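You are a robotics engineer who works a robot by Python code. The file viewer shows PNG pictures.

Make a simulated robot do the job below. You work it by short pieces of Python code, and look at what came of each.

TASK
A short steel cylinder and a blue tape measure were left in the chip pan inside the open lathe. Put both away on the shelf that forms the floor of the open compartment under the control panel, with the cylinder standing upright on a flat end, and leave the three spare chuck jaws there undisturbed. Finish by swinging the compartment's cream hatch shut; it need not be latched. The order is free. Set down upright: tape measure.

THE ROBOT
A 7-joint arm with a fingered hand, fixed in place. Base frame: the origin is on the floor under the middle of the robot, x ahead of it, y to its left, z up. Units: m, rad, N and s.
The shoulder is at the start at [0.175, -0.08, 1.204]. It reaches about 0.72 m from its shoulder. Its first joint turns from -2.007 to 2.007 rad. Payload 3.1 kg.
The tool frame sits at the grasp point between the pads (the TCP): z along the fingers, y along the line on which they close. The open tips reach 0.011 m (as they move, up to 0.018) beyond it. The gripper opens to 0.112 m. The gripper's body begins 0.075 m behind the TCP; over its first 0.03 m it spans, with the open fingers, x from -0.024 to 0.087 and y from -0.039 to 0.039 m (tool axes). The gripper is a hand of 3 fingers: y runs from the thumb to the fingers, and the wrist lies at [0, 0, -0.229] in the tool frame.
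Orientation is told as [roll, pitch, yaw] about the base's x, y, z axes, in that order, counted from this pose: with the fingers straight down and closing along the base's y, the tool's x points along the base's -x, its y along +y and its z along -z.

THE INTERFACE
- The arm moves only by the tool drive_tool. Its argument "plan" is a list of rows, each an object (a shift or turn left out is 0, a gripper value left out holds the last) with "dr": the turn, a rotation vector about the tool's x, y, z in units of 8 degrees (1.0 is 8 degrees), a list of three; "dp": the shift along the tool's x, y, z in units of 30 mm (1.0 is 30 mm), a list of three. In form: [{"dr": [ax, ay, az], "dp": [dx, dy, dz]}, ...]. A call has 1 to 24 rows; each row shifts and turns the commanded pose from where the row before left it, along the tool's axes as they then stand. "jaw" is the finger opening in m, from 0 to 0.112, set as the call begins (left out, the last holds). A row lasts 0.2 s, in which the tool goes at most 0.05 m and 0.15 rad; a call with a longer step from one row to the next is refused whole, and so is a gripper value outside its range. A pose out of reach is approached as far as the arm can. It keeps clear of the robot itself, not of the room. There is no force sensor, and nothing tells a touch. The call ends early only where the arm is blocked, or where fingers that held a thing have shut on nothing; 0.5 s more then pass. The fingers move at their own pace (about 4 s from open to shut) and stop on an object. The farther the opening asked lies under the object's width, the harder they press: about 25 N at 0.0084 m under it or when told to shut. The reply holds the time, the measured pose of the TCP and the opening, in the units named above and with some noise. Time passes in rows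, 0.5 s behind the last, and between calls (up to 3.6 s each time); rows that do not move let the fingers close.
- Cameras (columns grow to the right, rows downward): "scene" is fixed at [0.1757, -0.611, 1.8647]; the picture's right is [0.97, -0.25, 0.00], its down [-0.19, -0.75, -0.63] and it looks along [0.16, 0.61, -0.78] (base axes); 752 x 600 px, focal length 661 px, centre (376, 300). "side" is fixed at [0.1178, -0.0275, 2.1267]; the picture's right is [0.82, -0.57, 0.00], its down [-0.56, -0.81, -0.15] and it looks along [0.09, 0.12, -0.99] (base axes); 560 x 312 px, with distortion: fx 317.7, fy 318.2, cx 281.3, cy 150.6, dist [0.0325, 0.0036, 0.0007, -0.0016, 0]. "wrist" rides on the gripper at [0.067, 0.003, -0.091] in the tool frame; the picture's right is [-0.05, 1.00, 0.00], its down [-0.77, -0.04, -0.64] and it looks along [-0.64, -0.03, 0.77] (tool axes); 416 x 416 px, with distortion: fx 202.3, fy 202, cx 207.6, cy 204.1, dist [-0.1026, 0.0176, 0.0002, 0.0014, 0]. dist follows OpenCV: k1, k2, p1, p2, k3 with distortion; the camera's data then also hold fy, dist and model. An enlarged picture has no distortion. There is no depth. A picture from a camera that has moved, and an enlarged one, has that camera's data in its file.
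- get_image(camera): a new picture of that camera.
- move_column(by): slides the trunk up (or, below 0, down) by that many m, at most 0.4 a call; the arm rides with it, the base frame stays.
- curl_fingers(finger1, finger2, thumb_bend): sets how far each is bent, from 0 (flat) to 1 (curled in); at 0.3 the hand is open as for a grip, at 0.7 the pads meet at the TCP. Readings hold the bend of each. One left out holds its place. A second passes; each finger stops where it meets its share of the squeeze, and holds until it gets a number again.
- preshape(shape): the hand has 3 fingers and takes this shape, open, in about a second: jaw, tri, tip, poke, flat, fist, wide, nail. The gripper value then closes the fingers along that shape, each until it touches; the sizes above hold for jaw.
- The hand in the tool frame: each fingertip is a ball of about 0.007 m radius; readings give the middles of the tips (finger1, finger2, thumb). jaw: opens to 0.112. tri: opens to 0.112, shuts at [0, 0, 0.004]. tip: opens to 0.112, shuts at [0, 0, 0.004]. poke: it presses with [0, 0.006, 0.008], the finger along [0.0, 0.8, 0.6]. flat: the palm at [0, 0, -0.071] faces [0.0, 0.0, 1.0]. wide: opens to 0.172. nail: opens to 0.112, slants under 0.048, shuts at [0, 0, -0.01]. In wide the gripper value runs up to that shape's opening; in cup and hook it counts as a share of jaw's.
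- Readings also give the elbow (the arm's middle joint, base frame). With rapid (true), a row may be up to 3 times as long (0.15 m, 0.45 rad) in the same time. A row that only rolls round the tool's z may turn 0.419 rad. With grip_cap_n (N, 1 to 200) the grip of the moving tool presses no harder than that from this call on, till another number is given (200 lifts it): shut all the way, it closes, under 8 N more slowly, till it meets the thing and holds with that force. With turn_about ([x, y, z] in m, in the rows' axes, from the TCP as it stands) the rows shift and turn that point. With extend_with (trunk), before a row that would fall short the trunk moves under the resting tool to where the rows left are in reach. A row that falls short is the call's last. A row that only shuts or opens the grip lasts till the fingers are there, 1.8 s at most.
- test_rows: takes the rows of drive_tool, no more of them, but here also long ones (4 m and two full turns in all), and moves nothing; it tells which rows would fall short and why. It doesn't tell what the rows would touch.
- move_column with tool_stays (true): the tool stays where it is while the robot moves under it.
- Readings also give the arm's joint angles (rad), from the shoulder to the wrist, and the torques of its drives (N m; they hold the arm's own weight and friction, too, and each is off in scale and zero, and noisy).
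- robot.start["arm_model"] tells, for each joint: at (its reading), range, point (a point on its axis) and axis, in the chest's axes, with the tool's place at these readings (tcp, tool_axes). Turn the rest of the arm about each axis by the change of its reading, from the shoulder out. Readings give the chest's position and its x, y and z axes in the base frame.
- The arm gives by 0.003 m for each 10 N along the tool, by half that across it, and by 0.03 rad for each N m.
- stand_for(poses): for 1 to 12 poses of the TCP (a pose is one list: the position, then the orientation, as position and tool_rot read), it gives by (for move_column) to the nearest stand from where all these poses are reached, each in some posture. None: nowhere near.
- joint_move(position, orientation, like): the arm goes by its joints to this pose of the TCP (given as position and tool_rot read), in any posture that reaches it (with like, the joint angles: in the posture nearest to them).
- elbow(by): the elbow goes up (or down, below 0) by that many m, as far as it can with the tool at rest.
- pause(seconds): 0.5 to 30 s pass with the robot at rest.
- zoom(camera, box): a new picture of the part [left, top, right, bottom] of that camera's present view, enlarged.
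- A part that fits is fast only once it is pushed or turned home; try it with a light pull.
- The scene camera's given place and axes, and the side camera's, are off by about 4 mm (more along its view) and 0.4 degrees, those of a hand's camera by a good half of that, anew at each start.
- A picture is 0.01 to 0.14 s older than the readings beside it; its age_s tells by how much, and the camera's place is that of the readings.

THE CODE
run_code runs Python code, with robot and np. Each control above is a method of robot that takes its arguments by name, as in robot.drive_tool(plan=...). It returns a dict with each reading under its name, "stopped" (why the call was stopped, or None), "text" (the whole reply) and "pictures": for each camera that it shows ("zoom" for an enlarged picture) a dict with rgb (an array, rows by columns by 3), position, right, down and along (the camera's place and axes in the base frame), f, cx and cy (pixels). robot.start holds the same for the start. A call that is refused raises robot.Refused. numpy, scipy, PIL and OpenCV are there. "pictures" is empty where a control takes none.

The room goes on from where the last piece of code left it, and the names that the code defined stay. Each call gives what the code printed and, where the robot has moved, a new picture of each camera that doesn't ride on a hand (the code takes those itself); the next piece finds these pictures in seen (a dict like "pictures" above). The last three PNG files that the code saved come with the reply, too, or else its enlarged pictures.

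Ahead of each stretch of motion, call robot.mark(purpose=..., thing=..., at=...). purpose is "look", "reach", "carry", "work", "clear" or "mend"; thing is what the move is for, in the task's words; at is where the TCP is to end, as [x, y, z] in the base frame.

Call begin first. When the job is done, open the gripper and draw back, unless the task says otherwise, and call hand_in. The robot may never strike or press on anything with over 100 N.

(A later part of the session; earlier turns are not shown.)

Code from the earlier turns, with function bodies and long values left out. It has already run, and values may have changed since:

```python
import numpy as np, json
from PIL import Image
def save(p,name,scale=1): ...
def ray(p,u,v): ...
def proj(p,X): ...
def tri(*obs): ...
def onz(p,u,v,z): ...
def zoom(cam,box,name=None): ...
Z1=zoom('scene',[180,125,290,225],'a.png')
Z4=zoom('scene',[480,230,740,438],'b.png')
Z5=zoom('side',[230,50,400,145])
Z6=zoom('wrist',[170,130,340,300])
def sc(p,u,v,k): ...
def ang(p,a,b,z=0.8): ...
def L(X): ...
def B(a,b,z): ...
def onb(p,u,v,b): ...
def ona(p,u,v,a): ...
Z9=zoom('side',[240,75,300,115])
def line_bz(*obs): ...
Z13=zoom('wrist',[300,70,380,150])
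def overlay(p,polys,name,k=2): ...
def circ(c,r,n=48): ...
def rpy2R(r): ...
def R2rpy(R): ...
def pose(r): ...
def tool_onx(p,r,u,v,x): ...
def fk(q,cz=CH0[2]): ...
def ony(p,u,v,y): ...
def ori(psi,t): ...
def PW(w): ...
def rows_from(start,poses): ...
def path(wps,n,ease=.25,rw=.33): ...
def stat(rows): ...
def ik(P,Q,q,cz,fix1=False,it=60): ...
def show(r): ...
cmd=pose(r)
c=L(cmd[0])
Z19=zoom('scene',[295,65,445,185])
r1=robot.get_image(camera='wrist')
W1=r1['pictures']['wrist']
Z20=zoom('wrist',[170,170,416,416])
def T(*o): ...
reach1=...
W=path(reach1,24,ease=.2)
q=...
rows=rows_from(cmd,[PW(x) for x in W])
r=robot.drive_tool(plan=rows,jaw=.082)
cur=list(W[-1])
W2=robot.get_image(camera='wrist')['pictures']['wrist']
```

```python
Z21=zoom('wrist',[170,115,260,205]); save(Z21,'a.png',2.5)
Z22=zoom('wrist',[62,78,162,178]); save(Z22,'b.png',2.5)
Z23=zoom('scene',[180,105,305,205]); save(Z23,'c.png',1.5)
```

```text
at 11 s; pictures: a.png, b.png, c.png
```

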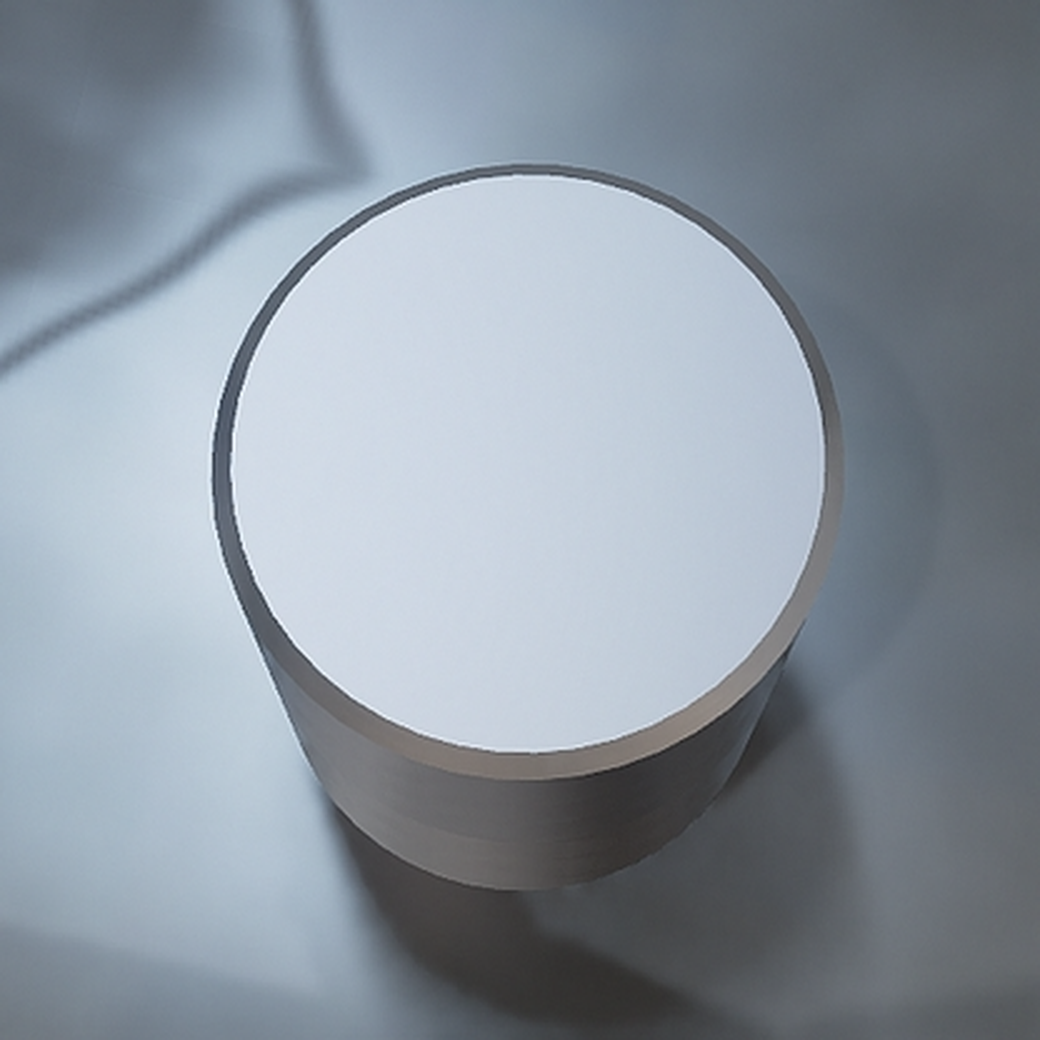

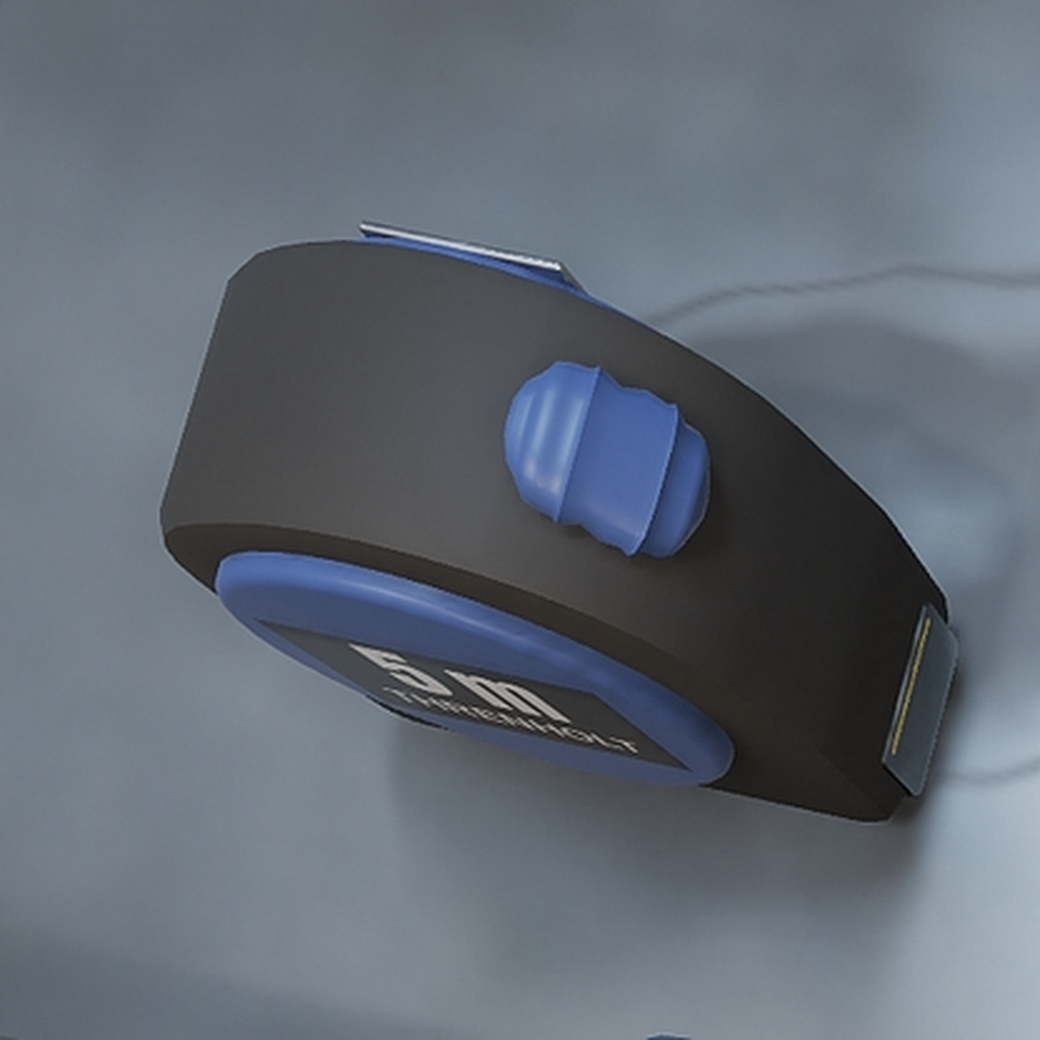

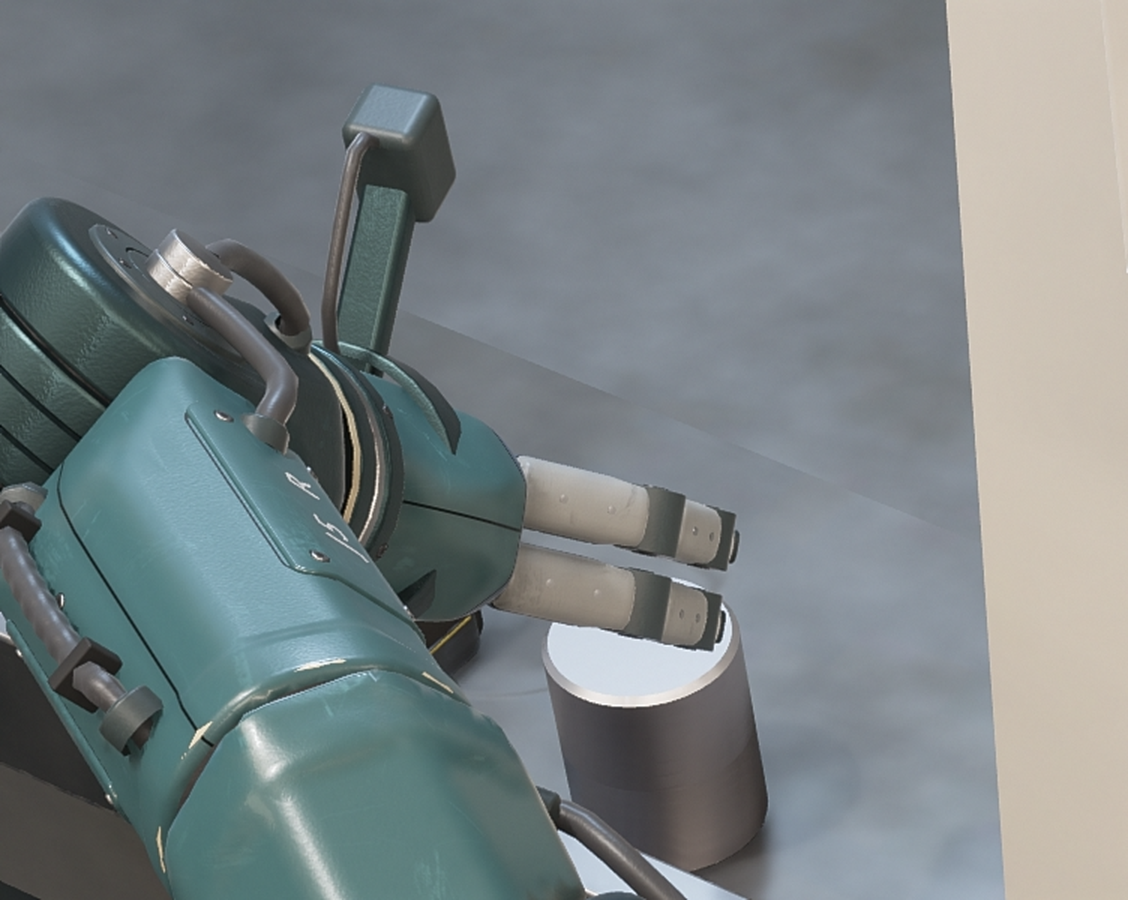

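```python
from scipy.optimize import least_squares
def fitcirc(p,pts,k,z):
    P=np.array([L(onz(*sc(p,u,v,k),z))[:2] for u,v in pts])
    f=least_squares(lambda x:np.linalg.norm(P-x[:2],axis=1)-x[2],np.r_[P.mean(0),.025]);return f.x.round(4),np.abs(f.fun).max().round(4)
top=[(213,475),(527,163),(844,470),(535,780)]
bot=[(525,890),(350,818),(700,818)]
for z in(.855,.86,.865,.87): print(z,fitcirc(Z21,top,2.5,z))
for z in(.80,.805,.81,.815): print(z,fitcirc(Z21,bot,2.5,z))
print('with scene',T(sc(Z21,528,467,2.5),(Z1,471.5,304.5)))
print('rim',line_bz(sc(W2,500,538,2.5),(Z1,580,497)),[L(onz(*sc(W2,u,v,2.5),.84)) for u,v in[(500,538),(500,589),(10,418),(700,582)]])
print('button',T(sc(Z22,615,465,2.5),(Z1,294,193)))
print('5m',T(sc(Z22,455,690,2.5),(Z1,224,249)))
print('pillar wall',L(onz(*sc(W2,953,277,2.5),.80)),L(onz(*sc(W2,928,520,2.5),.80)))
print('tips in picture',(proj(W2,[pose(r)[0]+pose(r)[1]@t for t in r['fingertips']])+.5)*2.5)
```

```text
0.855 (array([-0.2787,  0.5622,  0.0256]), np.float64(0.0001))
0.86 (array([-0.2784,  0.5605,  0.0249]), np.float64(0.0001))
0.865 (array([-0.2781,  0.5588,  0.0241]), np.float64(0.0001))
0.87 (array([-0.2777,  0.5571,  0.0234]), np.float64(0.0))
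0.8 (array([-0.2785,  0.5621,  0.0257]), np.float64(0.0))
0.805 (array([-0.2782,  0.5607,  0.0251]), np.float64(0.0))
0.81 (array([-0.278 ,  0.5594,  0.0246]), np.float64(0.0))
0.815 (array([-0.2777,  0.5579,  0.0239]), np.float64(0.0))
with scene (array([-0.2792,  0.5505,  0.8785]), [0.0042, 0.0042])
rim (array([0.5052, 0.8495]), array([-0., -0.])) [array([-0.2814,  0.5054,  0.84  ]), array([-0.2768,  0.4864,  0.84  ]), array([-0.5141,  0.5064,  0.84  ]), array([-0.2031,  0.5061,  0.84  ])]
button (array([-0.3713,  0.5645,  0.88  ]), [0.0072, 0.0072])
5m (array([-0.4059,  0.5527,  0.8439]), [0.0072, 0.0072])
pillar wall [-0.0865  0.691   0.8   ] [-0.0856  0.5607  0.8   ]
tips in picture [[736.69489087 426.95828131]
 [716.69252597 504.22371573]
 [310.40491217 480.46088151]]
at 11 s; pictures: none, as the robot has not moved
```

```python
def go(wps,n,ease=.3,test=True,**kw):
    global cur,r
    W=path([cur]+wps,n,ease=ease);rows=rows_from(PW(cur),[PW(x) for x in W]);print('step',stat(rows))
    if test:
        t=robot.test_rows(plan=rows)
        if 'would fall short' in t: print('NOT RUN',t['text']);return
    r=robot.drive_tool(plan=rows,**kw);cur=list(W[-1]);show(r);return r
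def tcp_for(a,b,z,psi,t,zt=.004):
    return list(L(B(a,b,z)-zt*ori(psi,t)[:,2]))+[psi,t]
g1=tcp_for(-.2792,.561,.843,15,45);print(g1)
go([g1],7,jaw=.068)
W3=robot.get_image(camera='wrist')['pictures']['wrist']
overlay(W3,[circ(B(-.2785,.561,.859),.025)]+[[pose(r)[0]+pose(r)[1]@t] for t in r['fingertips']],'a.png',2.5)
Z24=zoom('wrist',[0,70,150,220]); save(Z24,'b.png',2.5)
```

```text
[np.float64(-0.2785), np.float64(0.5583), np.float64(0.8458), 15, 45]
step (np.float64(0.0173), np.float64(0.0))
t 12.9 stop None L [-0.2772  0.5593  0.8446] psi 15.1 tilt 44.8 side 0.1 gap 0.0667 
 q [-0.178, -1.576, 0.878, 0.93, -0.686, 0.81, 2.627] tq [0.05, 0.21, -14.18, -2.92, -0.25, -0.31, -0.04] elbow [-0.0454  0.2749  1.0283] chest 0.9035 
 tips [[0.0104, 0.0398, 0.0044], [-0.0094, 0.0396, 0.0047], [-0.0001, -0.0419, 0.0024]]
at 13 s; pictures: scene, side, a.png, b.png
```

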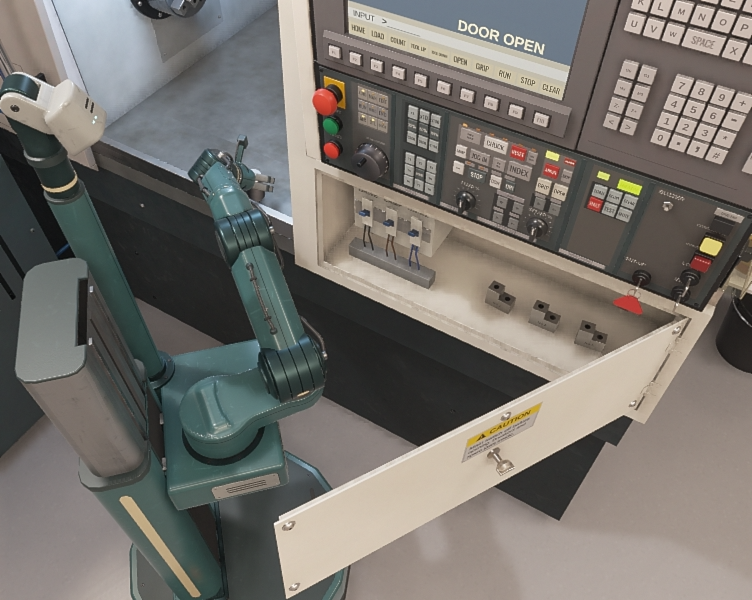

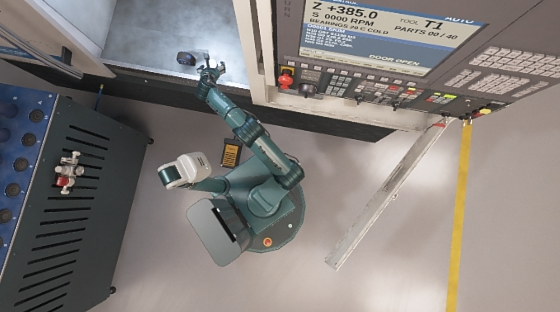

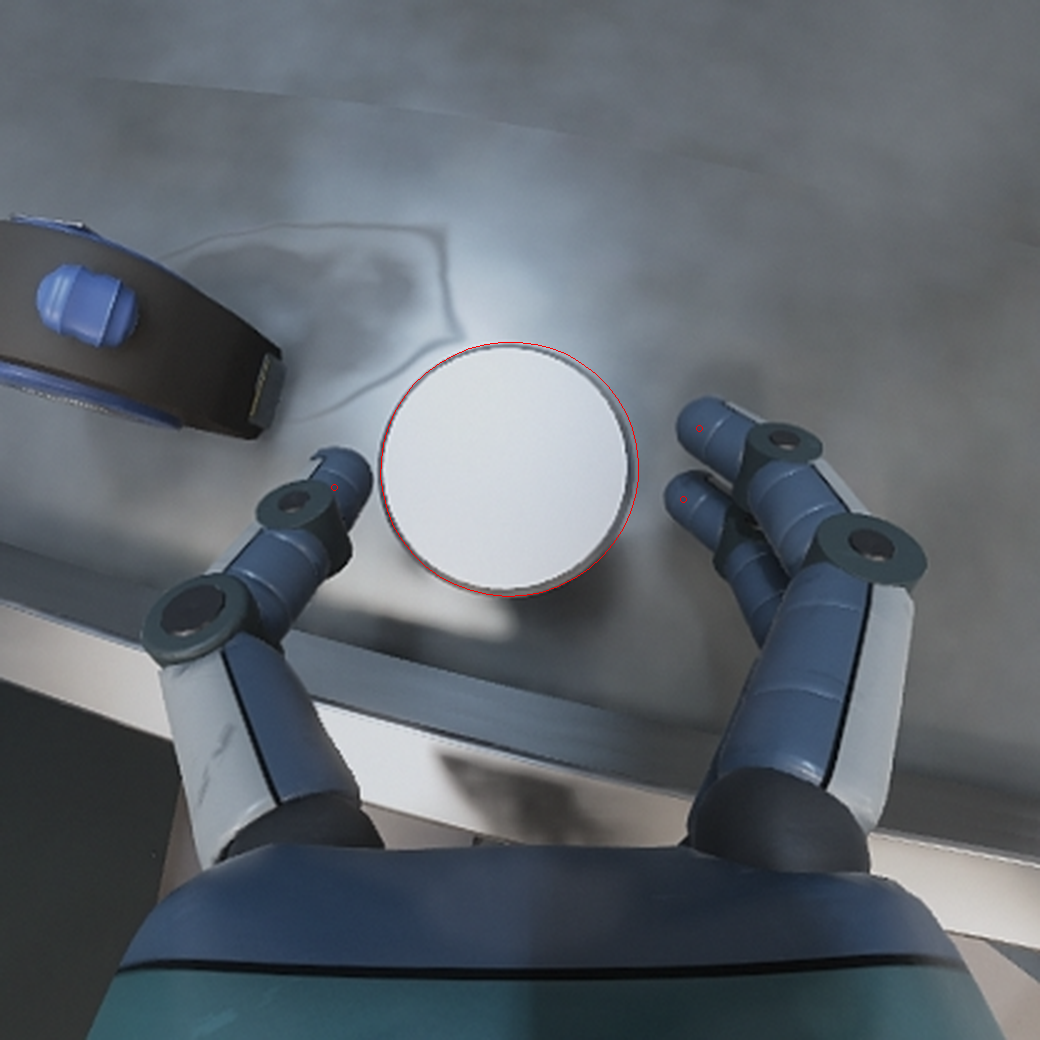

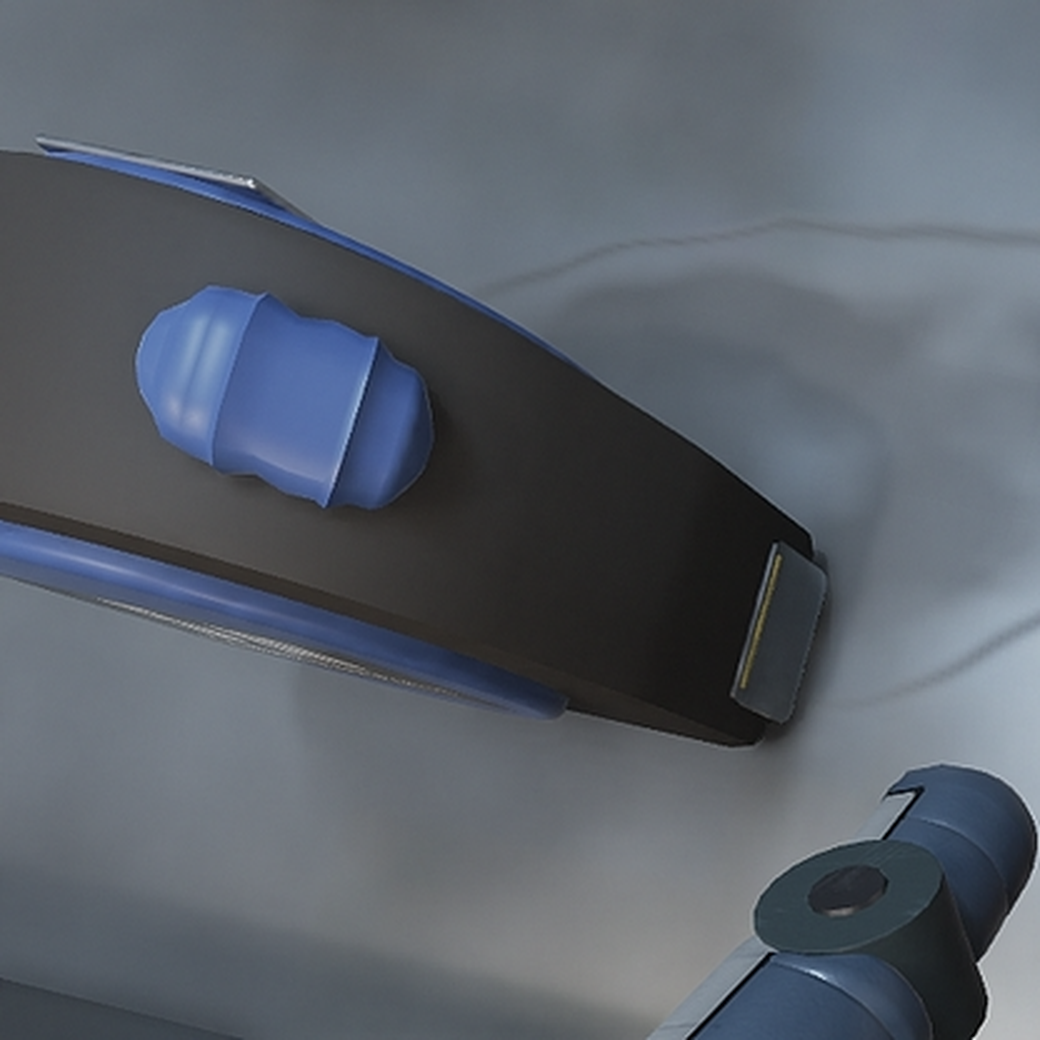

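```python
Z0={'dp':[0,0,0],'dr':[0,0,0]}
nw=list(L(PW(cur)[0]-.002*PW(cur)[1][:,1]))+cur[3:]
r=robot.drive_tool(plan=rows_from(PW(cur),[PW(nw)])+[Z0]*4,jaw=0.0);cur=nw;show(r)
W4=robot.get_image(camera='wrist')['pictures']['wrist'];r4=r
overlay(W4,[circ(B(-.2785,.561,.859),.025)]+[[pose(r)[0]+pose(r)[1]@t] for t in r['fingertips']],'a.png',2.5)
```

```text
t 14.4 stop None L [-0.2789  0.5592  0.8445] psi 15.1 tilt 44.8 side 0.1 gap 0.0443 
 q [-0.185, -1.574, 0.88, 0.927, -0.688, 0.813, 2.63] tq [-0.35, 0.69, -13.66, -3.04, -0.25, -0.27, 0.01] elbow [-0.0452  0.2719  1.0276] chest 0.9035 
 tips [[0.0099, 0.0265, 0.0034], [-0.0096, 0.0291, 0.0028], [0.0003, -0.0306, 0.0028]]
at 14 s; pictures: scene, side, a.png
```

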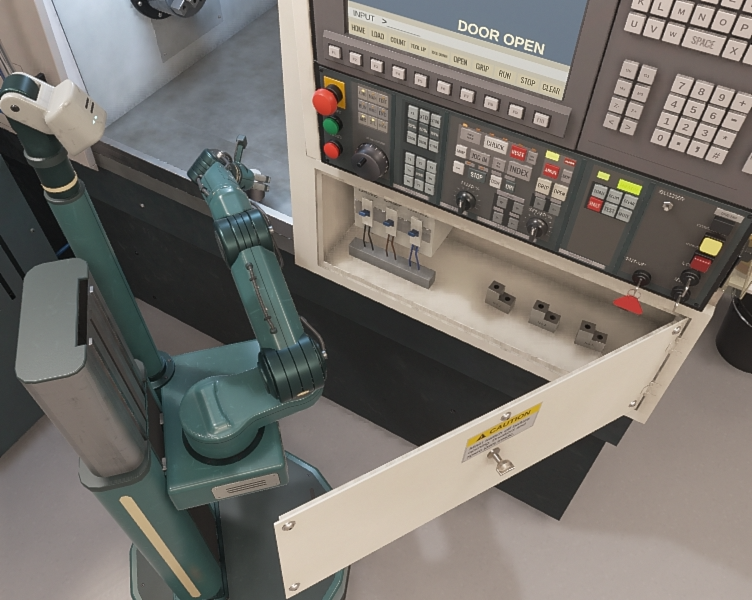

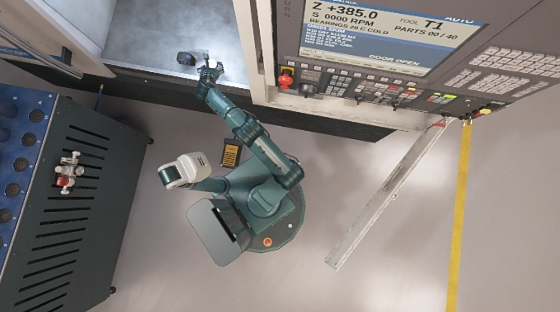

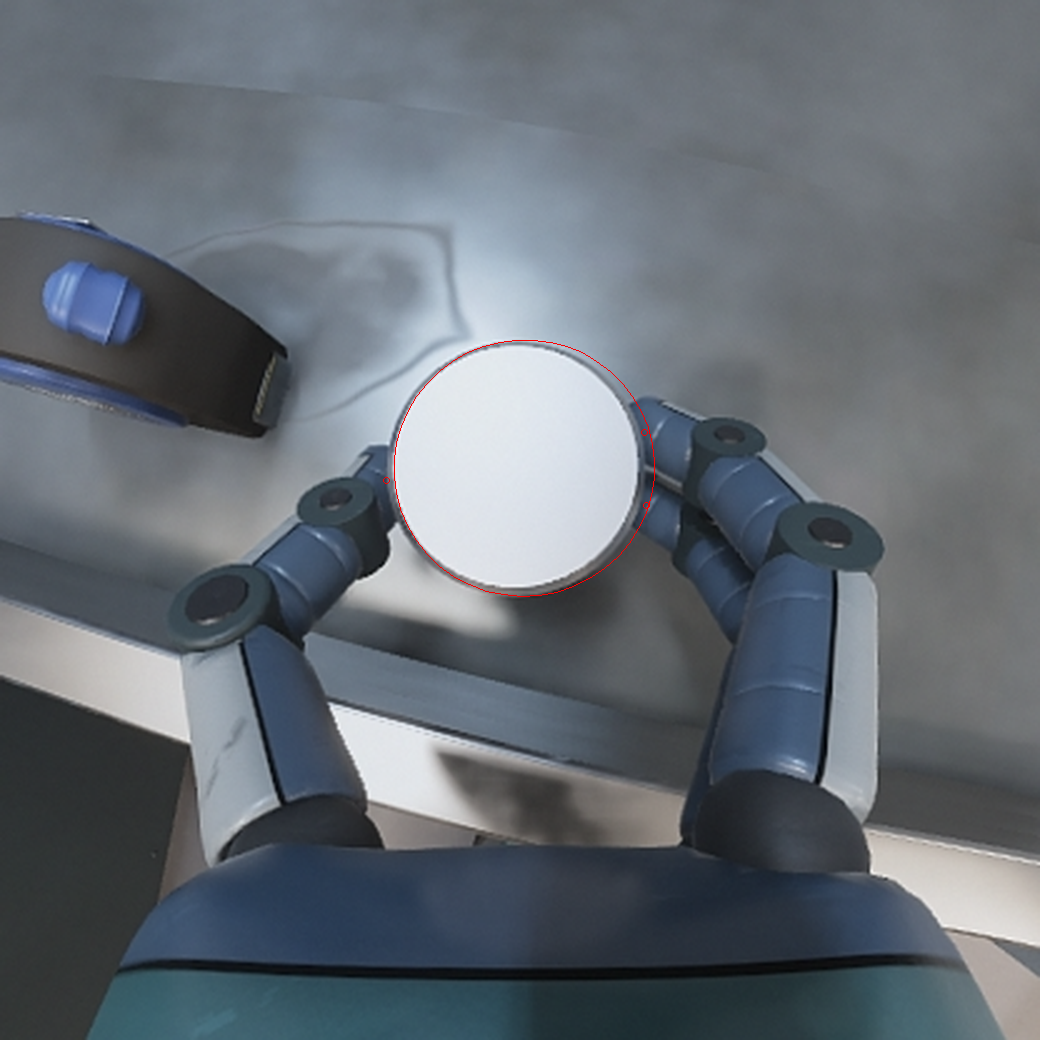

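```python
Z25=zoom('wrist',[140,120,280,260])
robot.mark(purpose='carry',thing='steel cylinder',at=B(.255,.57,.846).tolist())
go([[cur[0],cur[1]-.003,.92,15,45]],8,ease=.4)
W5=robot.get_image(camera='wrist')['pictures']['wrist'];r5=r;save(W5,'a.png',2.5)
Z26=zoom('wrist',[140,120,280,260])
Image.fromarray(np.hstack([Z25['rgb'],Z26['rgb']]).astype(np.uint8)).resize((1664,832),Image.LANCZOS).save('b.png')
Z27=zoom('scene',[180,105,305,205]); save(Z27,'c.png',1.5)
```

```text
step (np.float64(0.014), np.float64(0.0))
t 16.4 stop None L [-0.279   0.5561  0.9178] psi 15.1 tilt 44.8 side 0.1 gap 0.0435 
 q [-0.316, -1.449, 0.738, 0.859, -0.59, 0.986, 2.477] tq [-0.14, 0.44, -19.05, -5.63, -1.15, -1.18, 0.02] elbow [-0.0447  0.2729  1.0568] chest 0.9036 
 tips [[0.0099, 0.0265, 0.0034], [-0.01, 0.0265, 0.0048], [-0.0005, -0.0305, 0.0028]]
at 16 s; pictures: scene, side, a.png, b.png, c.png
```

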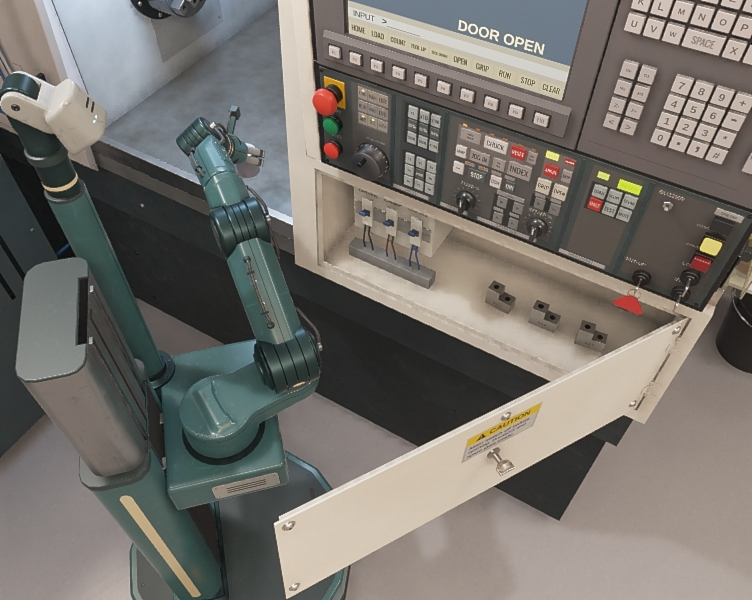

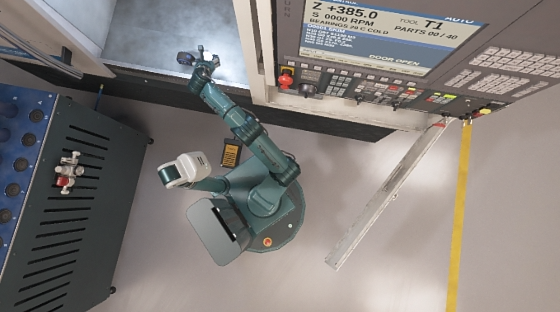

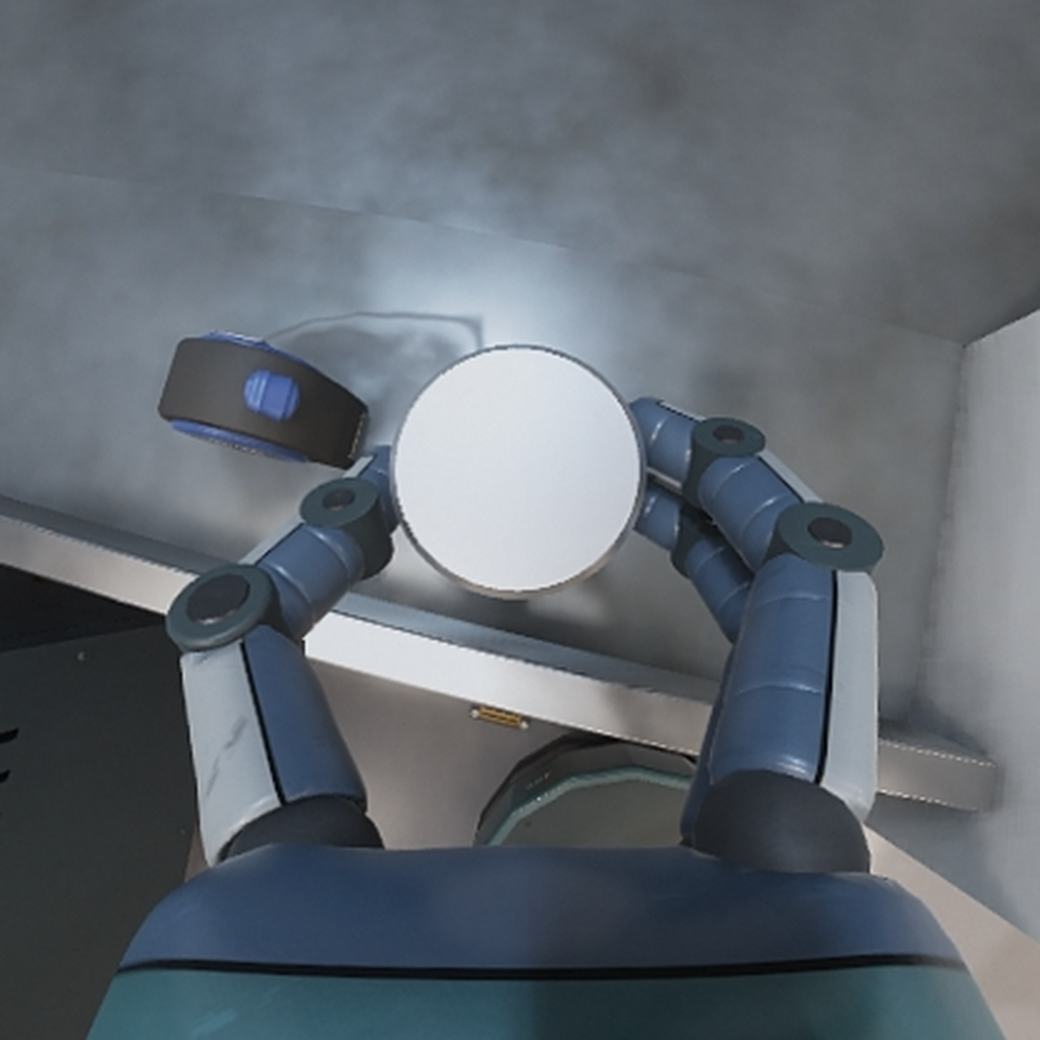

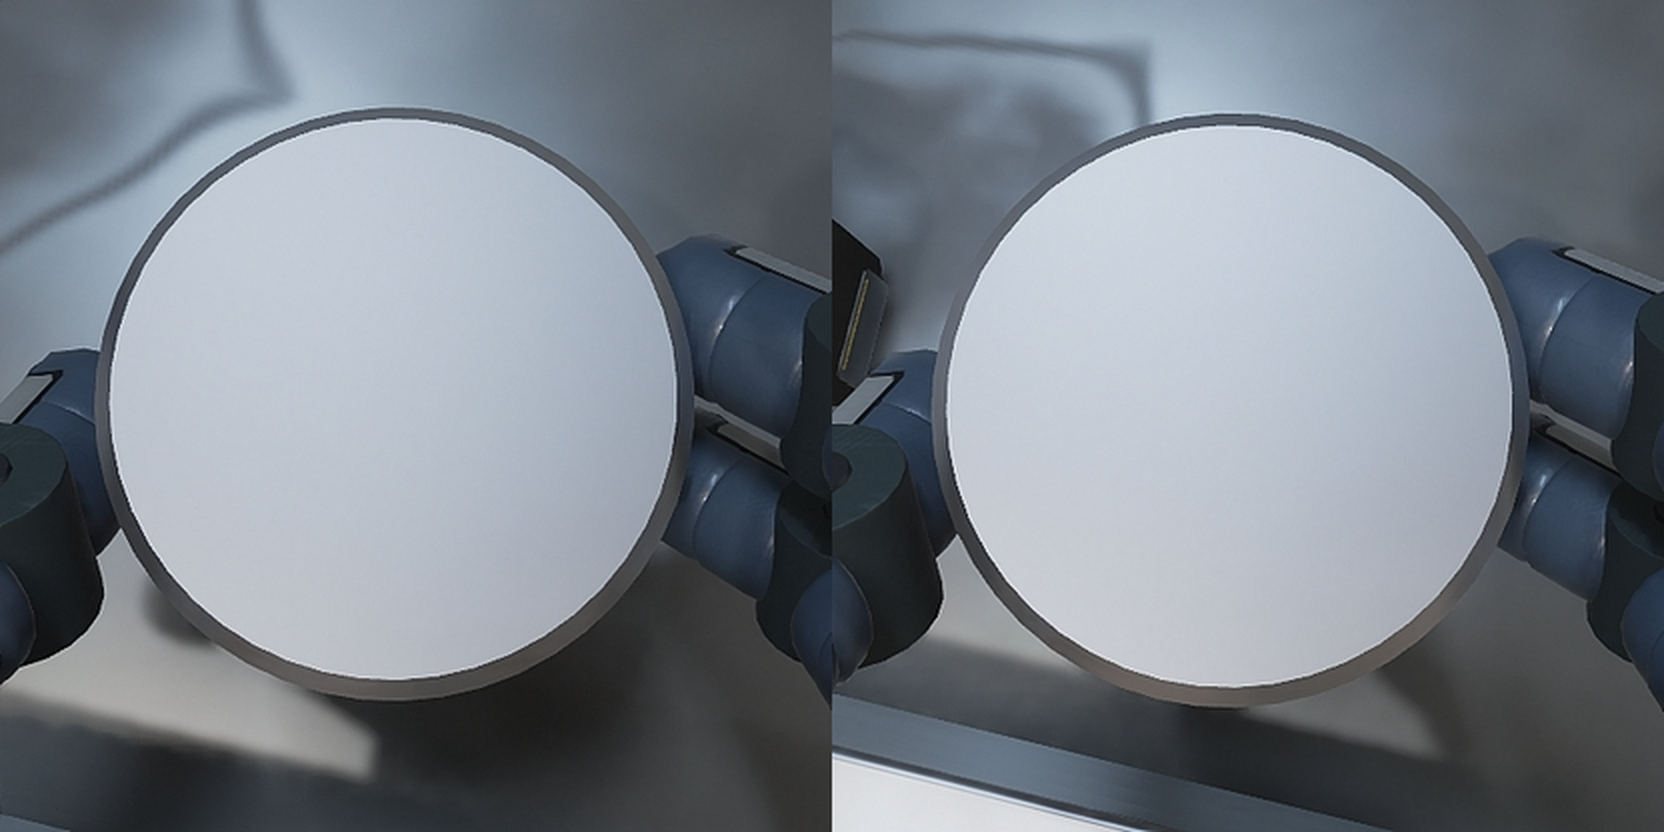

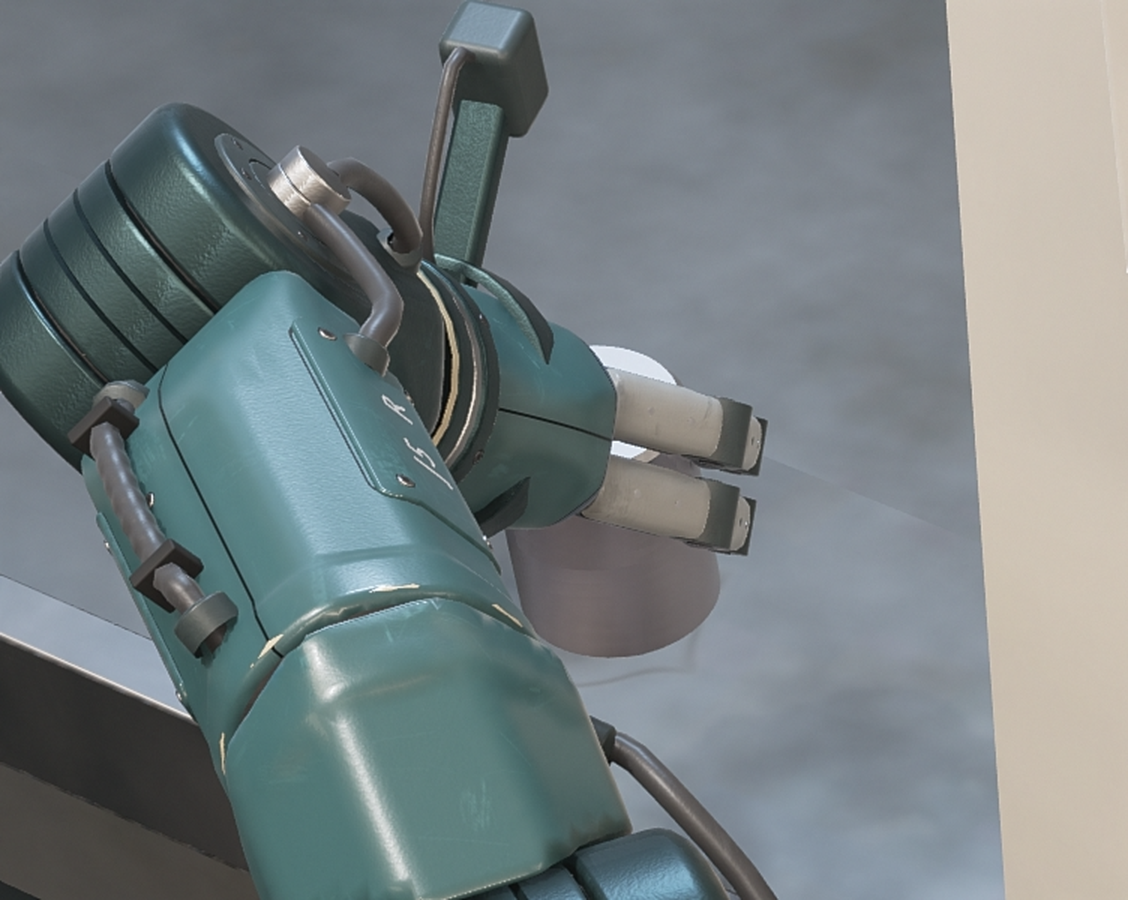

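```python
for u,v,x in[(828,532,.02),(729,434,.019),(218,597,.011),(338,498,.01),(883,545,.02),(167,615,.011),(765,440,.019),(300,508,.01)]: print('grip',tool_onx(W5,r5,u/2.5,v/2.5,x))
for u,v,x in[(927,562,.02),(141,635,.011),(823,445,.019),(257,510,.01)]: print('open67',tool_onx(W5,r5,u/2.5,v/2.5,x))
Z28=zoom('wrist',[55,110,155,210]); save(Z28,'a.png',2.5)
Z29=zoom('scene',[380,190,540,330]); save(Z29,'b.png',1.6)
```

```text
grip [ 0.02    0.0421 -0.0417]
grip [ 0.019   0.0374 -0.0143]
grip [ 0.011  -0.0466 -0.0421]
grip [ 0.01   -0.0345 -0.0171]
grip [ 0.02    0.0485 -0.0447]
grip [ 0.011  -0.0534 -0.0456]
grip [ 0.019   0.0431 -0.0166]
grip [ 0.01   -0.0411 -0.0197]
open67 [ 0.02    0.0527 -0.0481]
open67 [ 0.011  -0.0557 -0.0494]
open67 [ 0.019   0.0527 -0.0187]
open67 [ 0.01   -0.0497 -0.0198]
at 16 s; pictures: a.png, b.png
```

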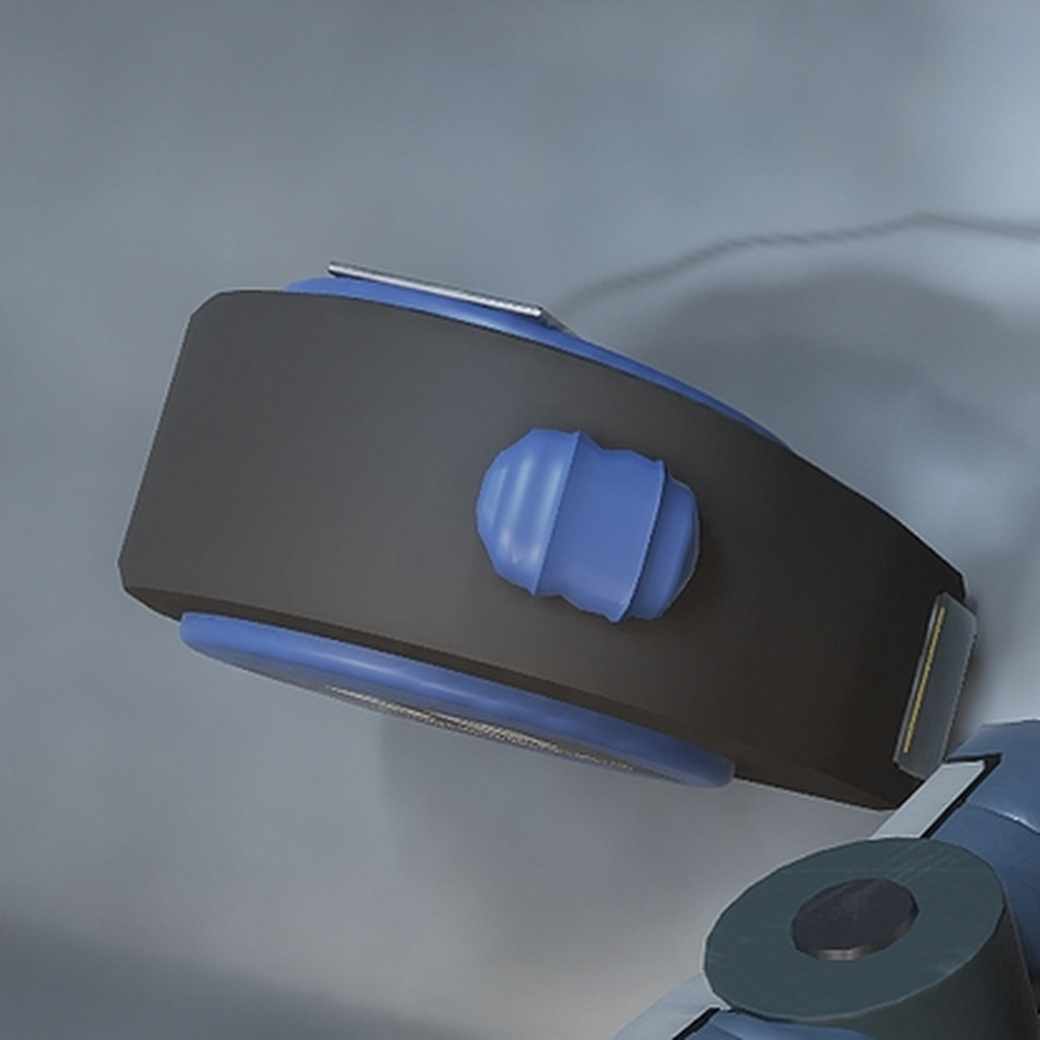

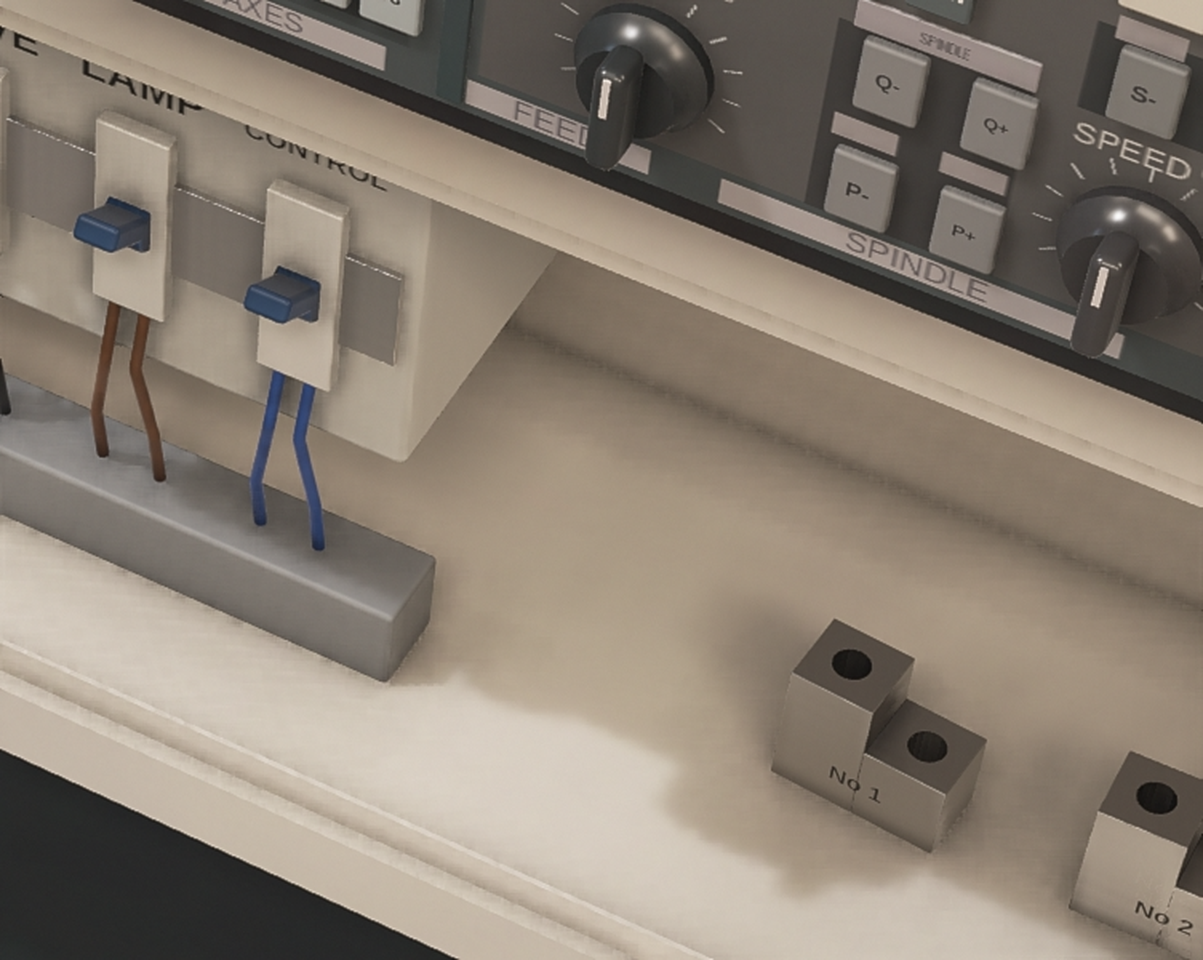

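```python
wps=[[-.24,.435,.925,27,45],[-.10,.372,.92,42,45],[.05,.375,.905,36,45],[.195,.405,.893,12,45],[.252,.49,.882,0,45]]
go(wps,24,ease=.25)
W6=robot.get_image(camera='wrist')['pictures']['wrist'];r6=r;save(W6,'a.png',2.5)
Z30=zoom('wrist',[140,120,280,260])
Image.fromarray(np.hstack([Z25['rgb'],Z30['rgb']]).astype(np.uint8)).resize((1664,832),Image.LANCZOS).save('b.png')
Z31=zoom('scene',[330,190,540,360]); save(Z31,'c.png',1.5)
```

```text
step (np.float64(0.0368), np.float64(0.1117))
t 22.1 stop None L [0.2531 0.4901 0.8824] psi -0.3 tilt 45.3 side -0.0 gap 0.0437 
 q [0.759, -1.3, 0.175, 1.922, 0.576, 0.318, 0.848] tq [0.1, 0.1, -13.69, -5.38, 0.31, -1.58, 0.02] elbow [0.2005 0.1186 1.131 ] chest 0.9035 
 tips [[0.0099, 0.0265, 0.0034], [-0.01, 0.0265, 0.0048], [-0.0005, -0.0305, 0.0028]]
at 22 s; pictures: scene, side, a.png, b.png, c.png
```

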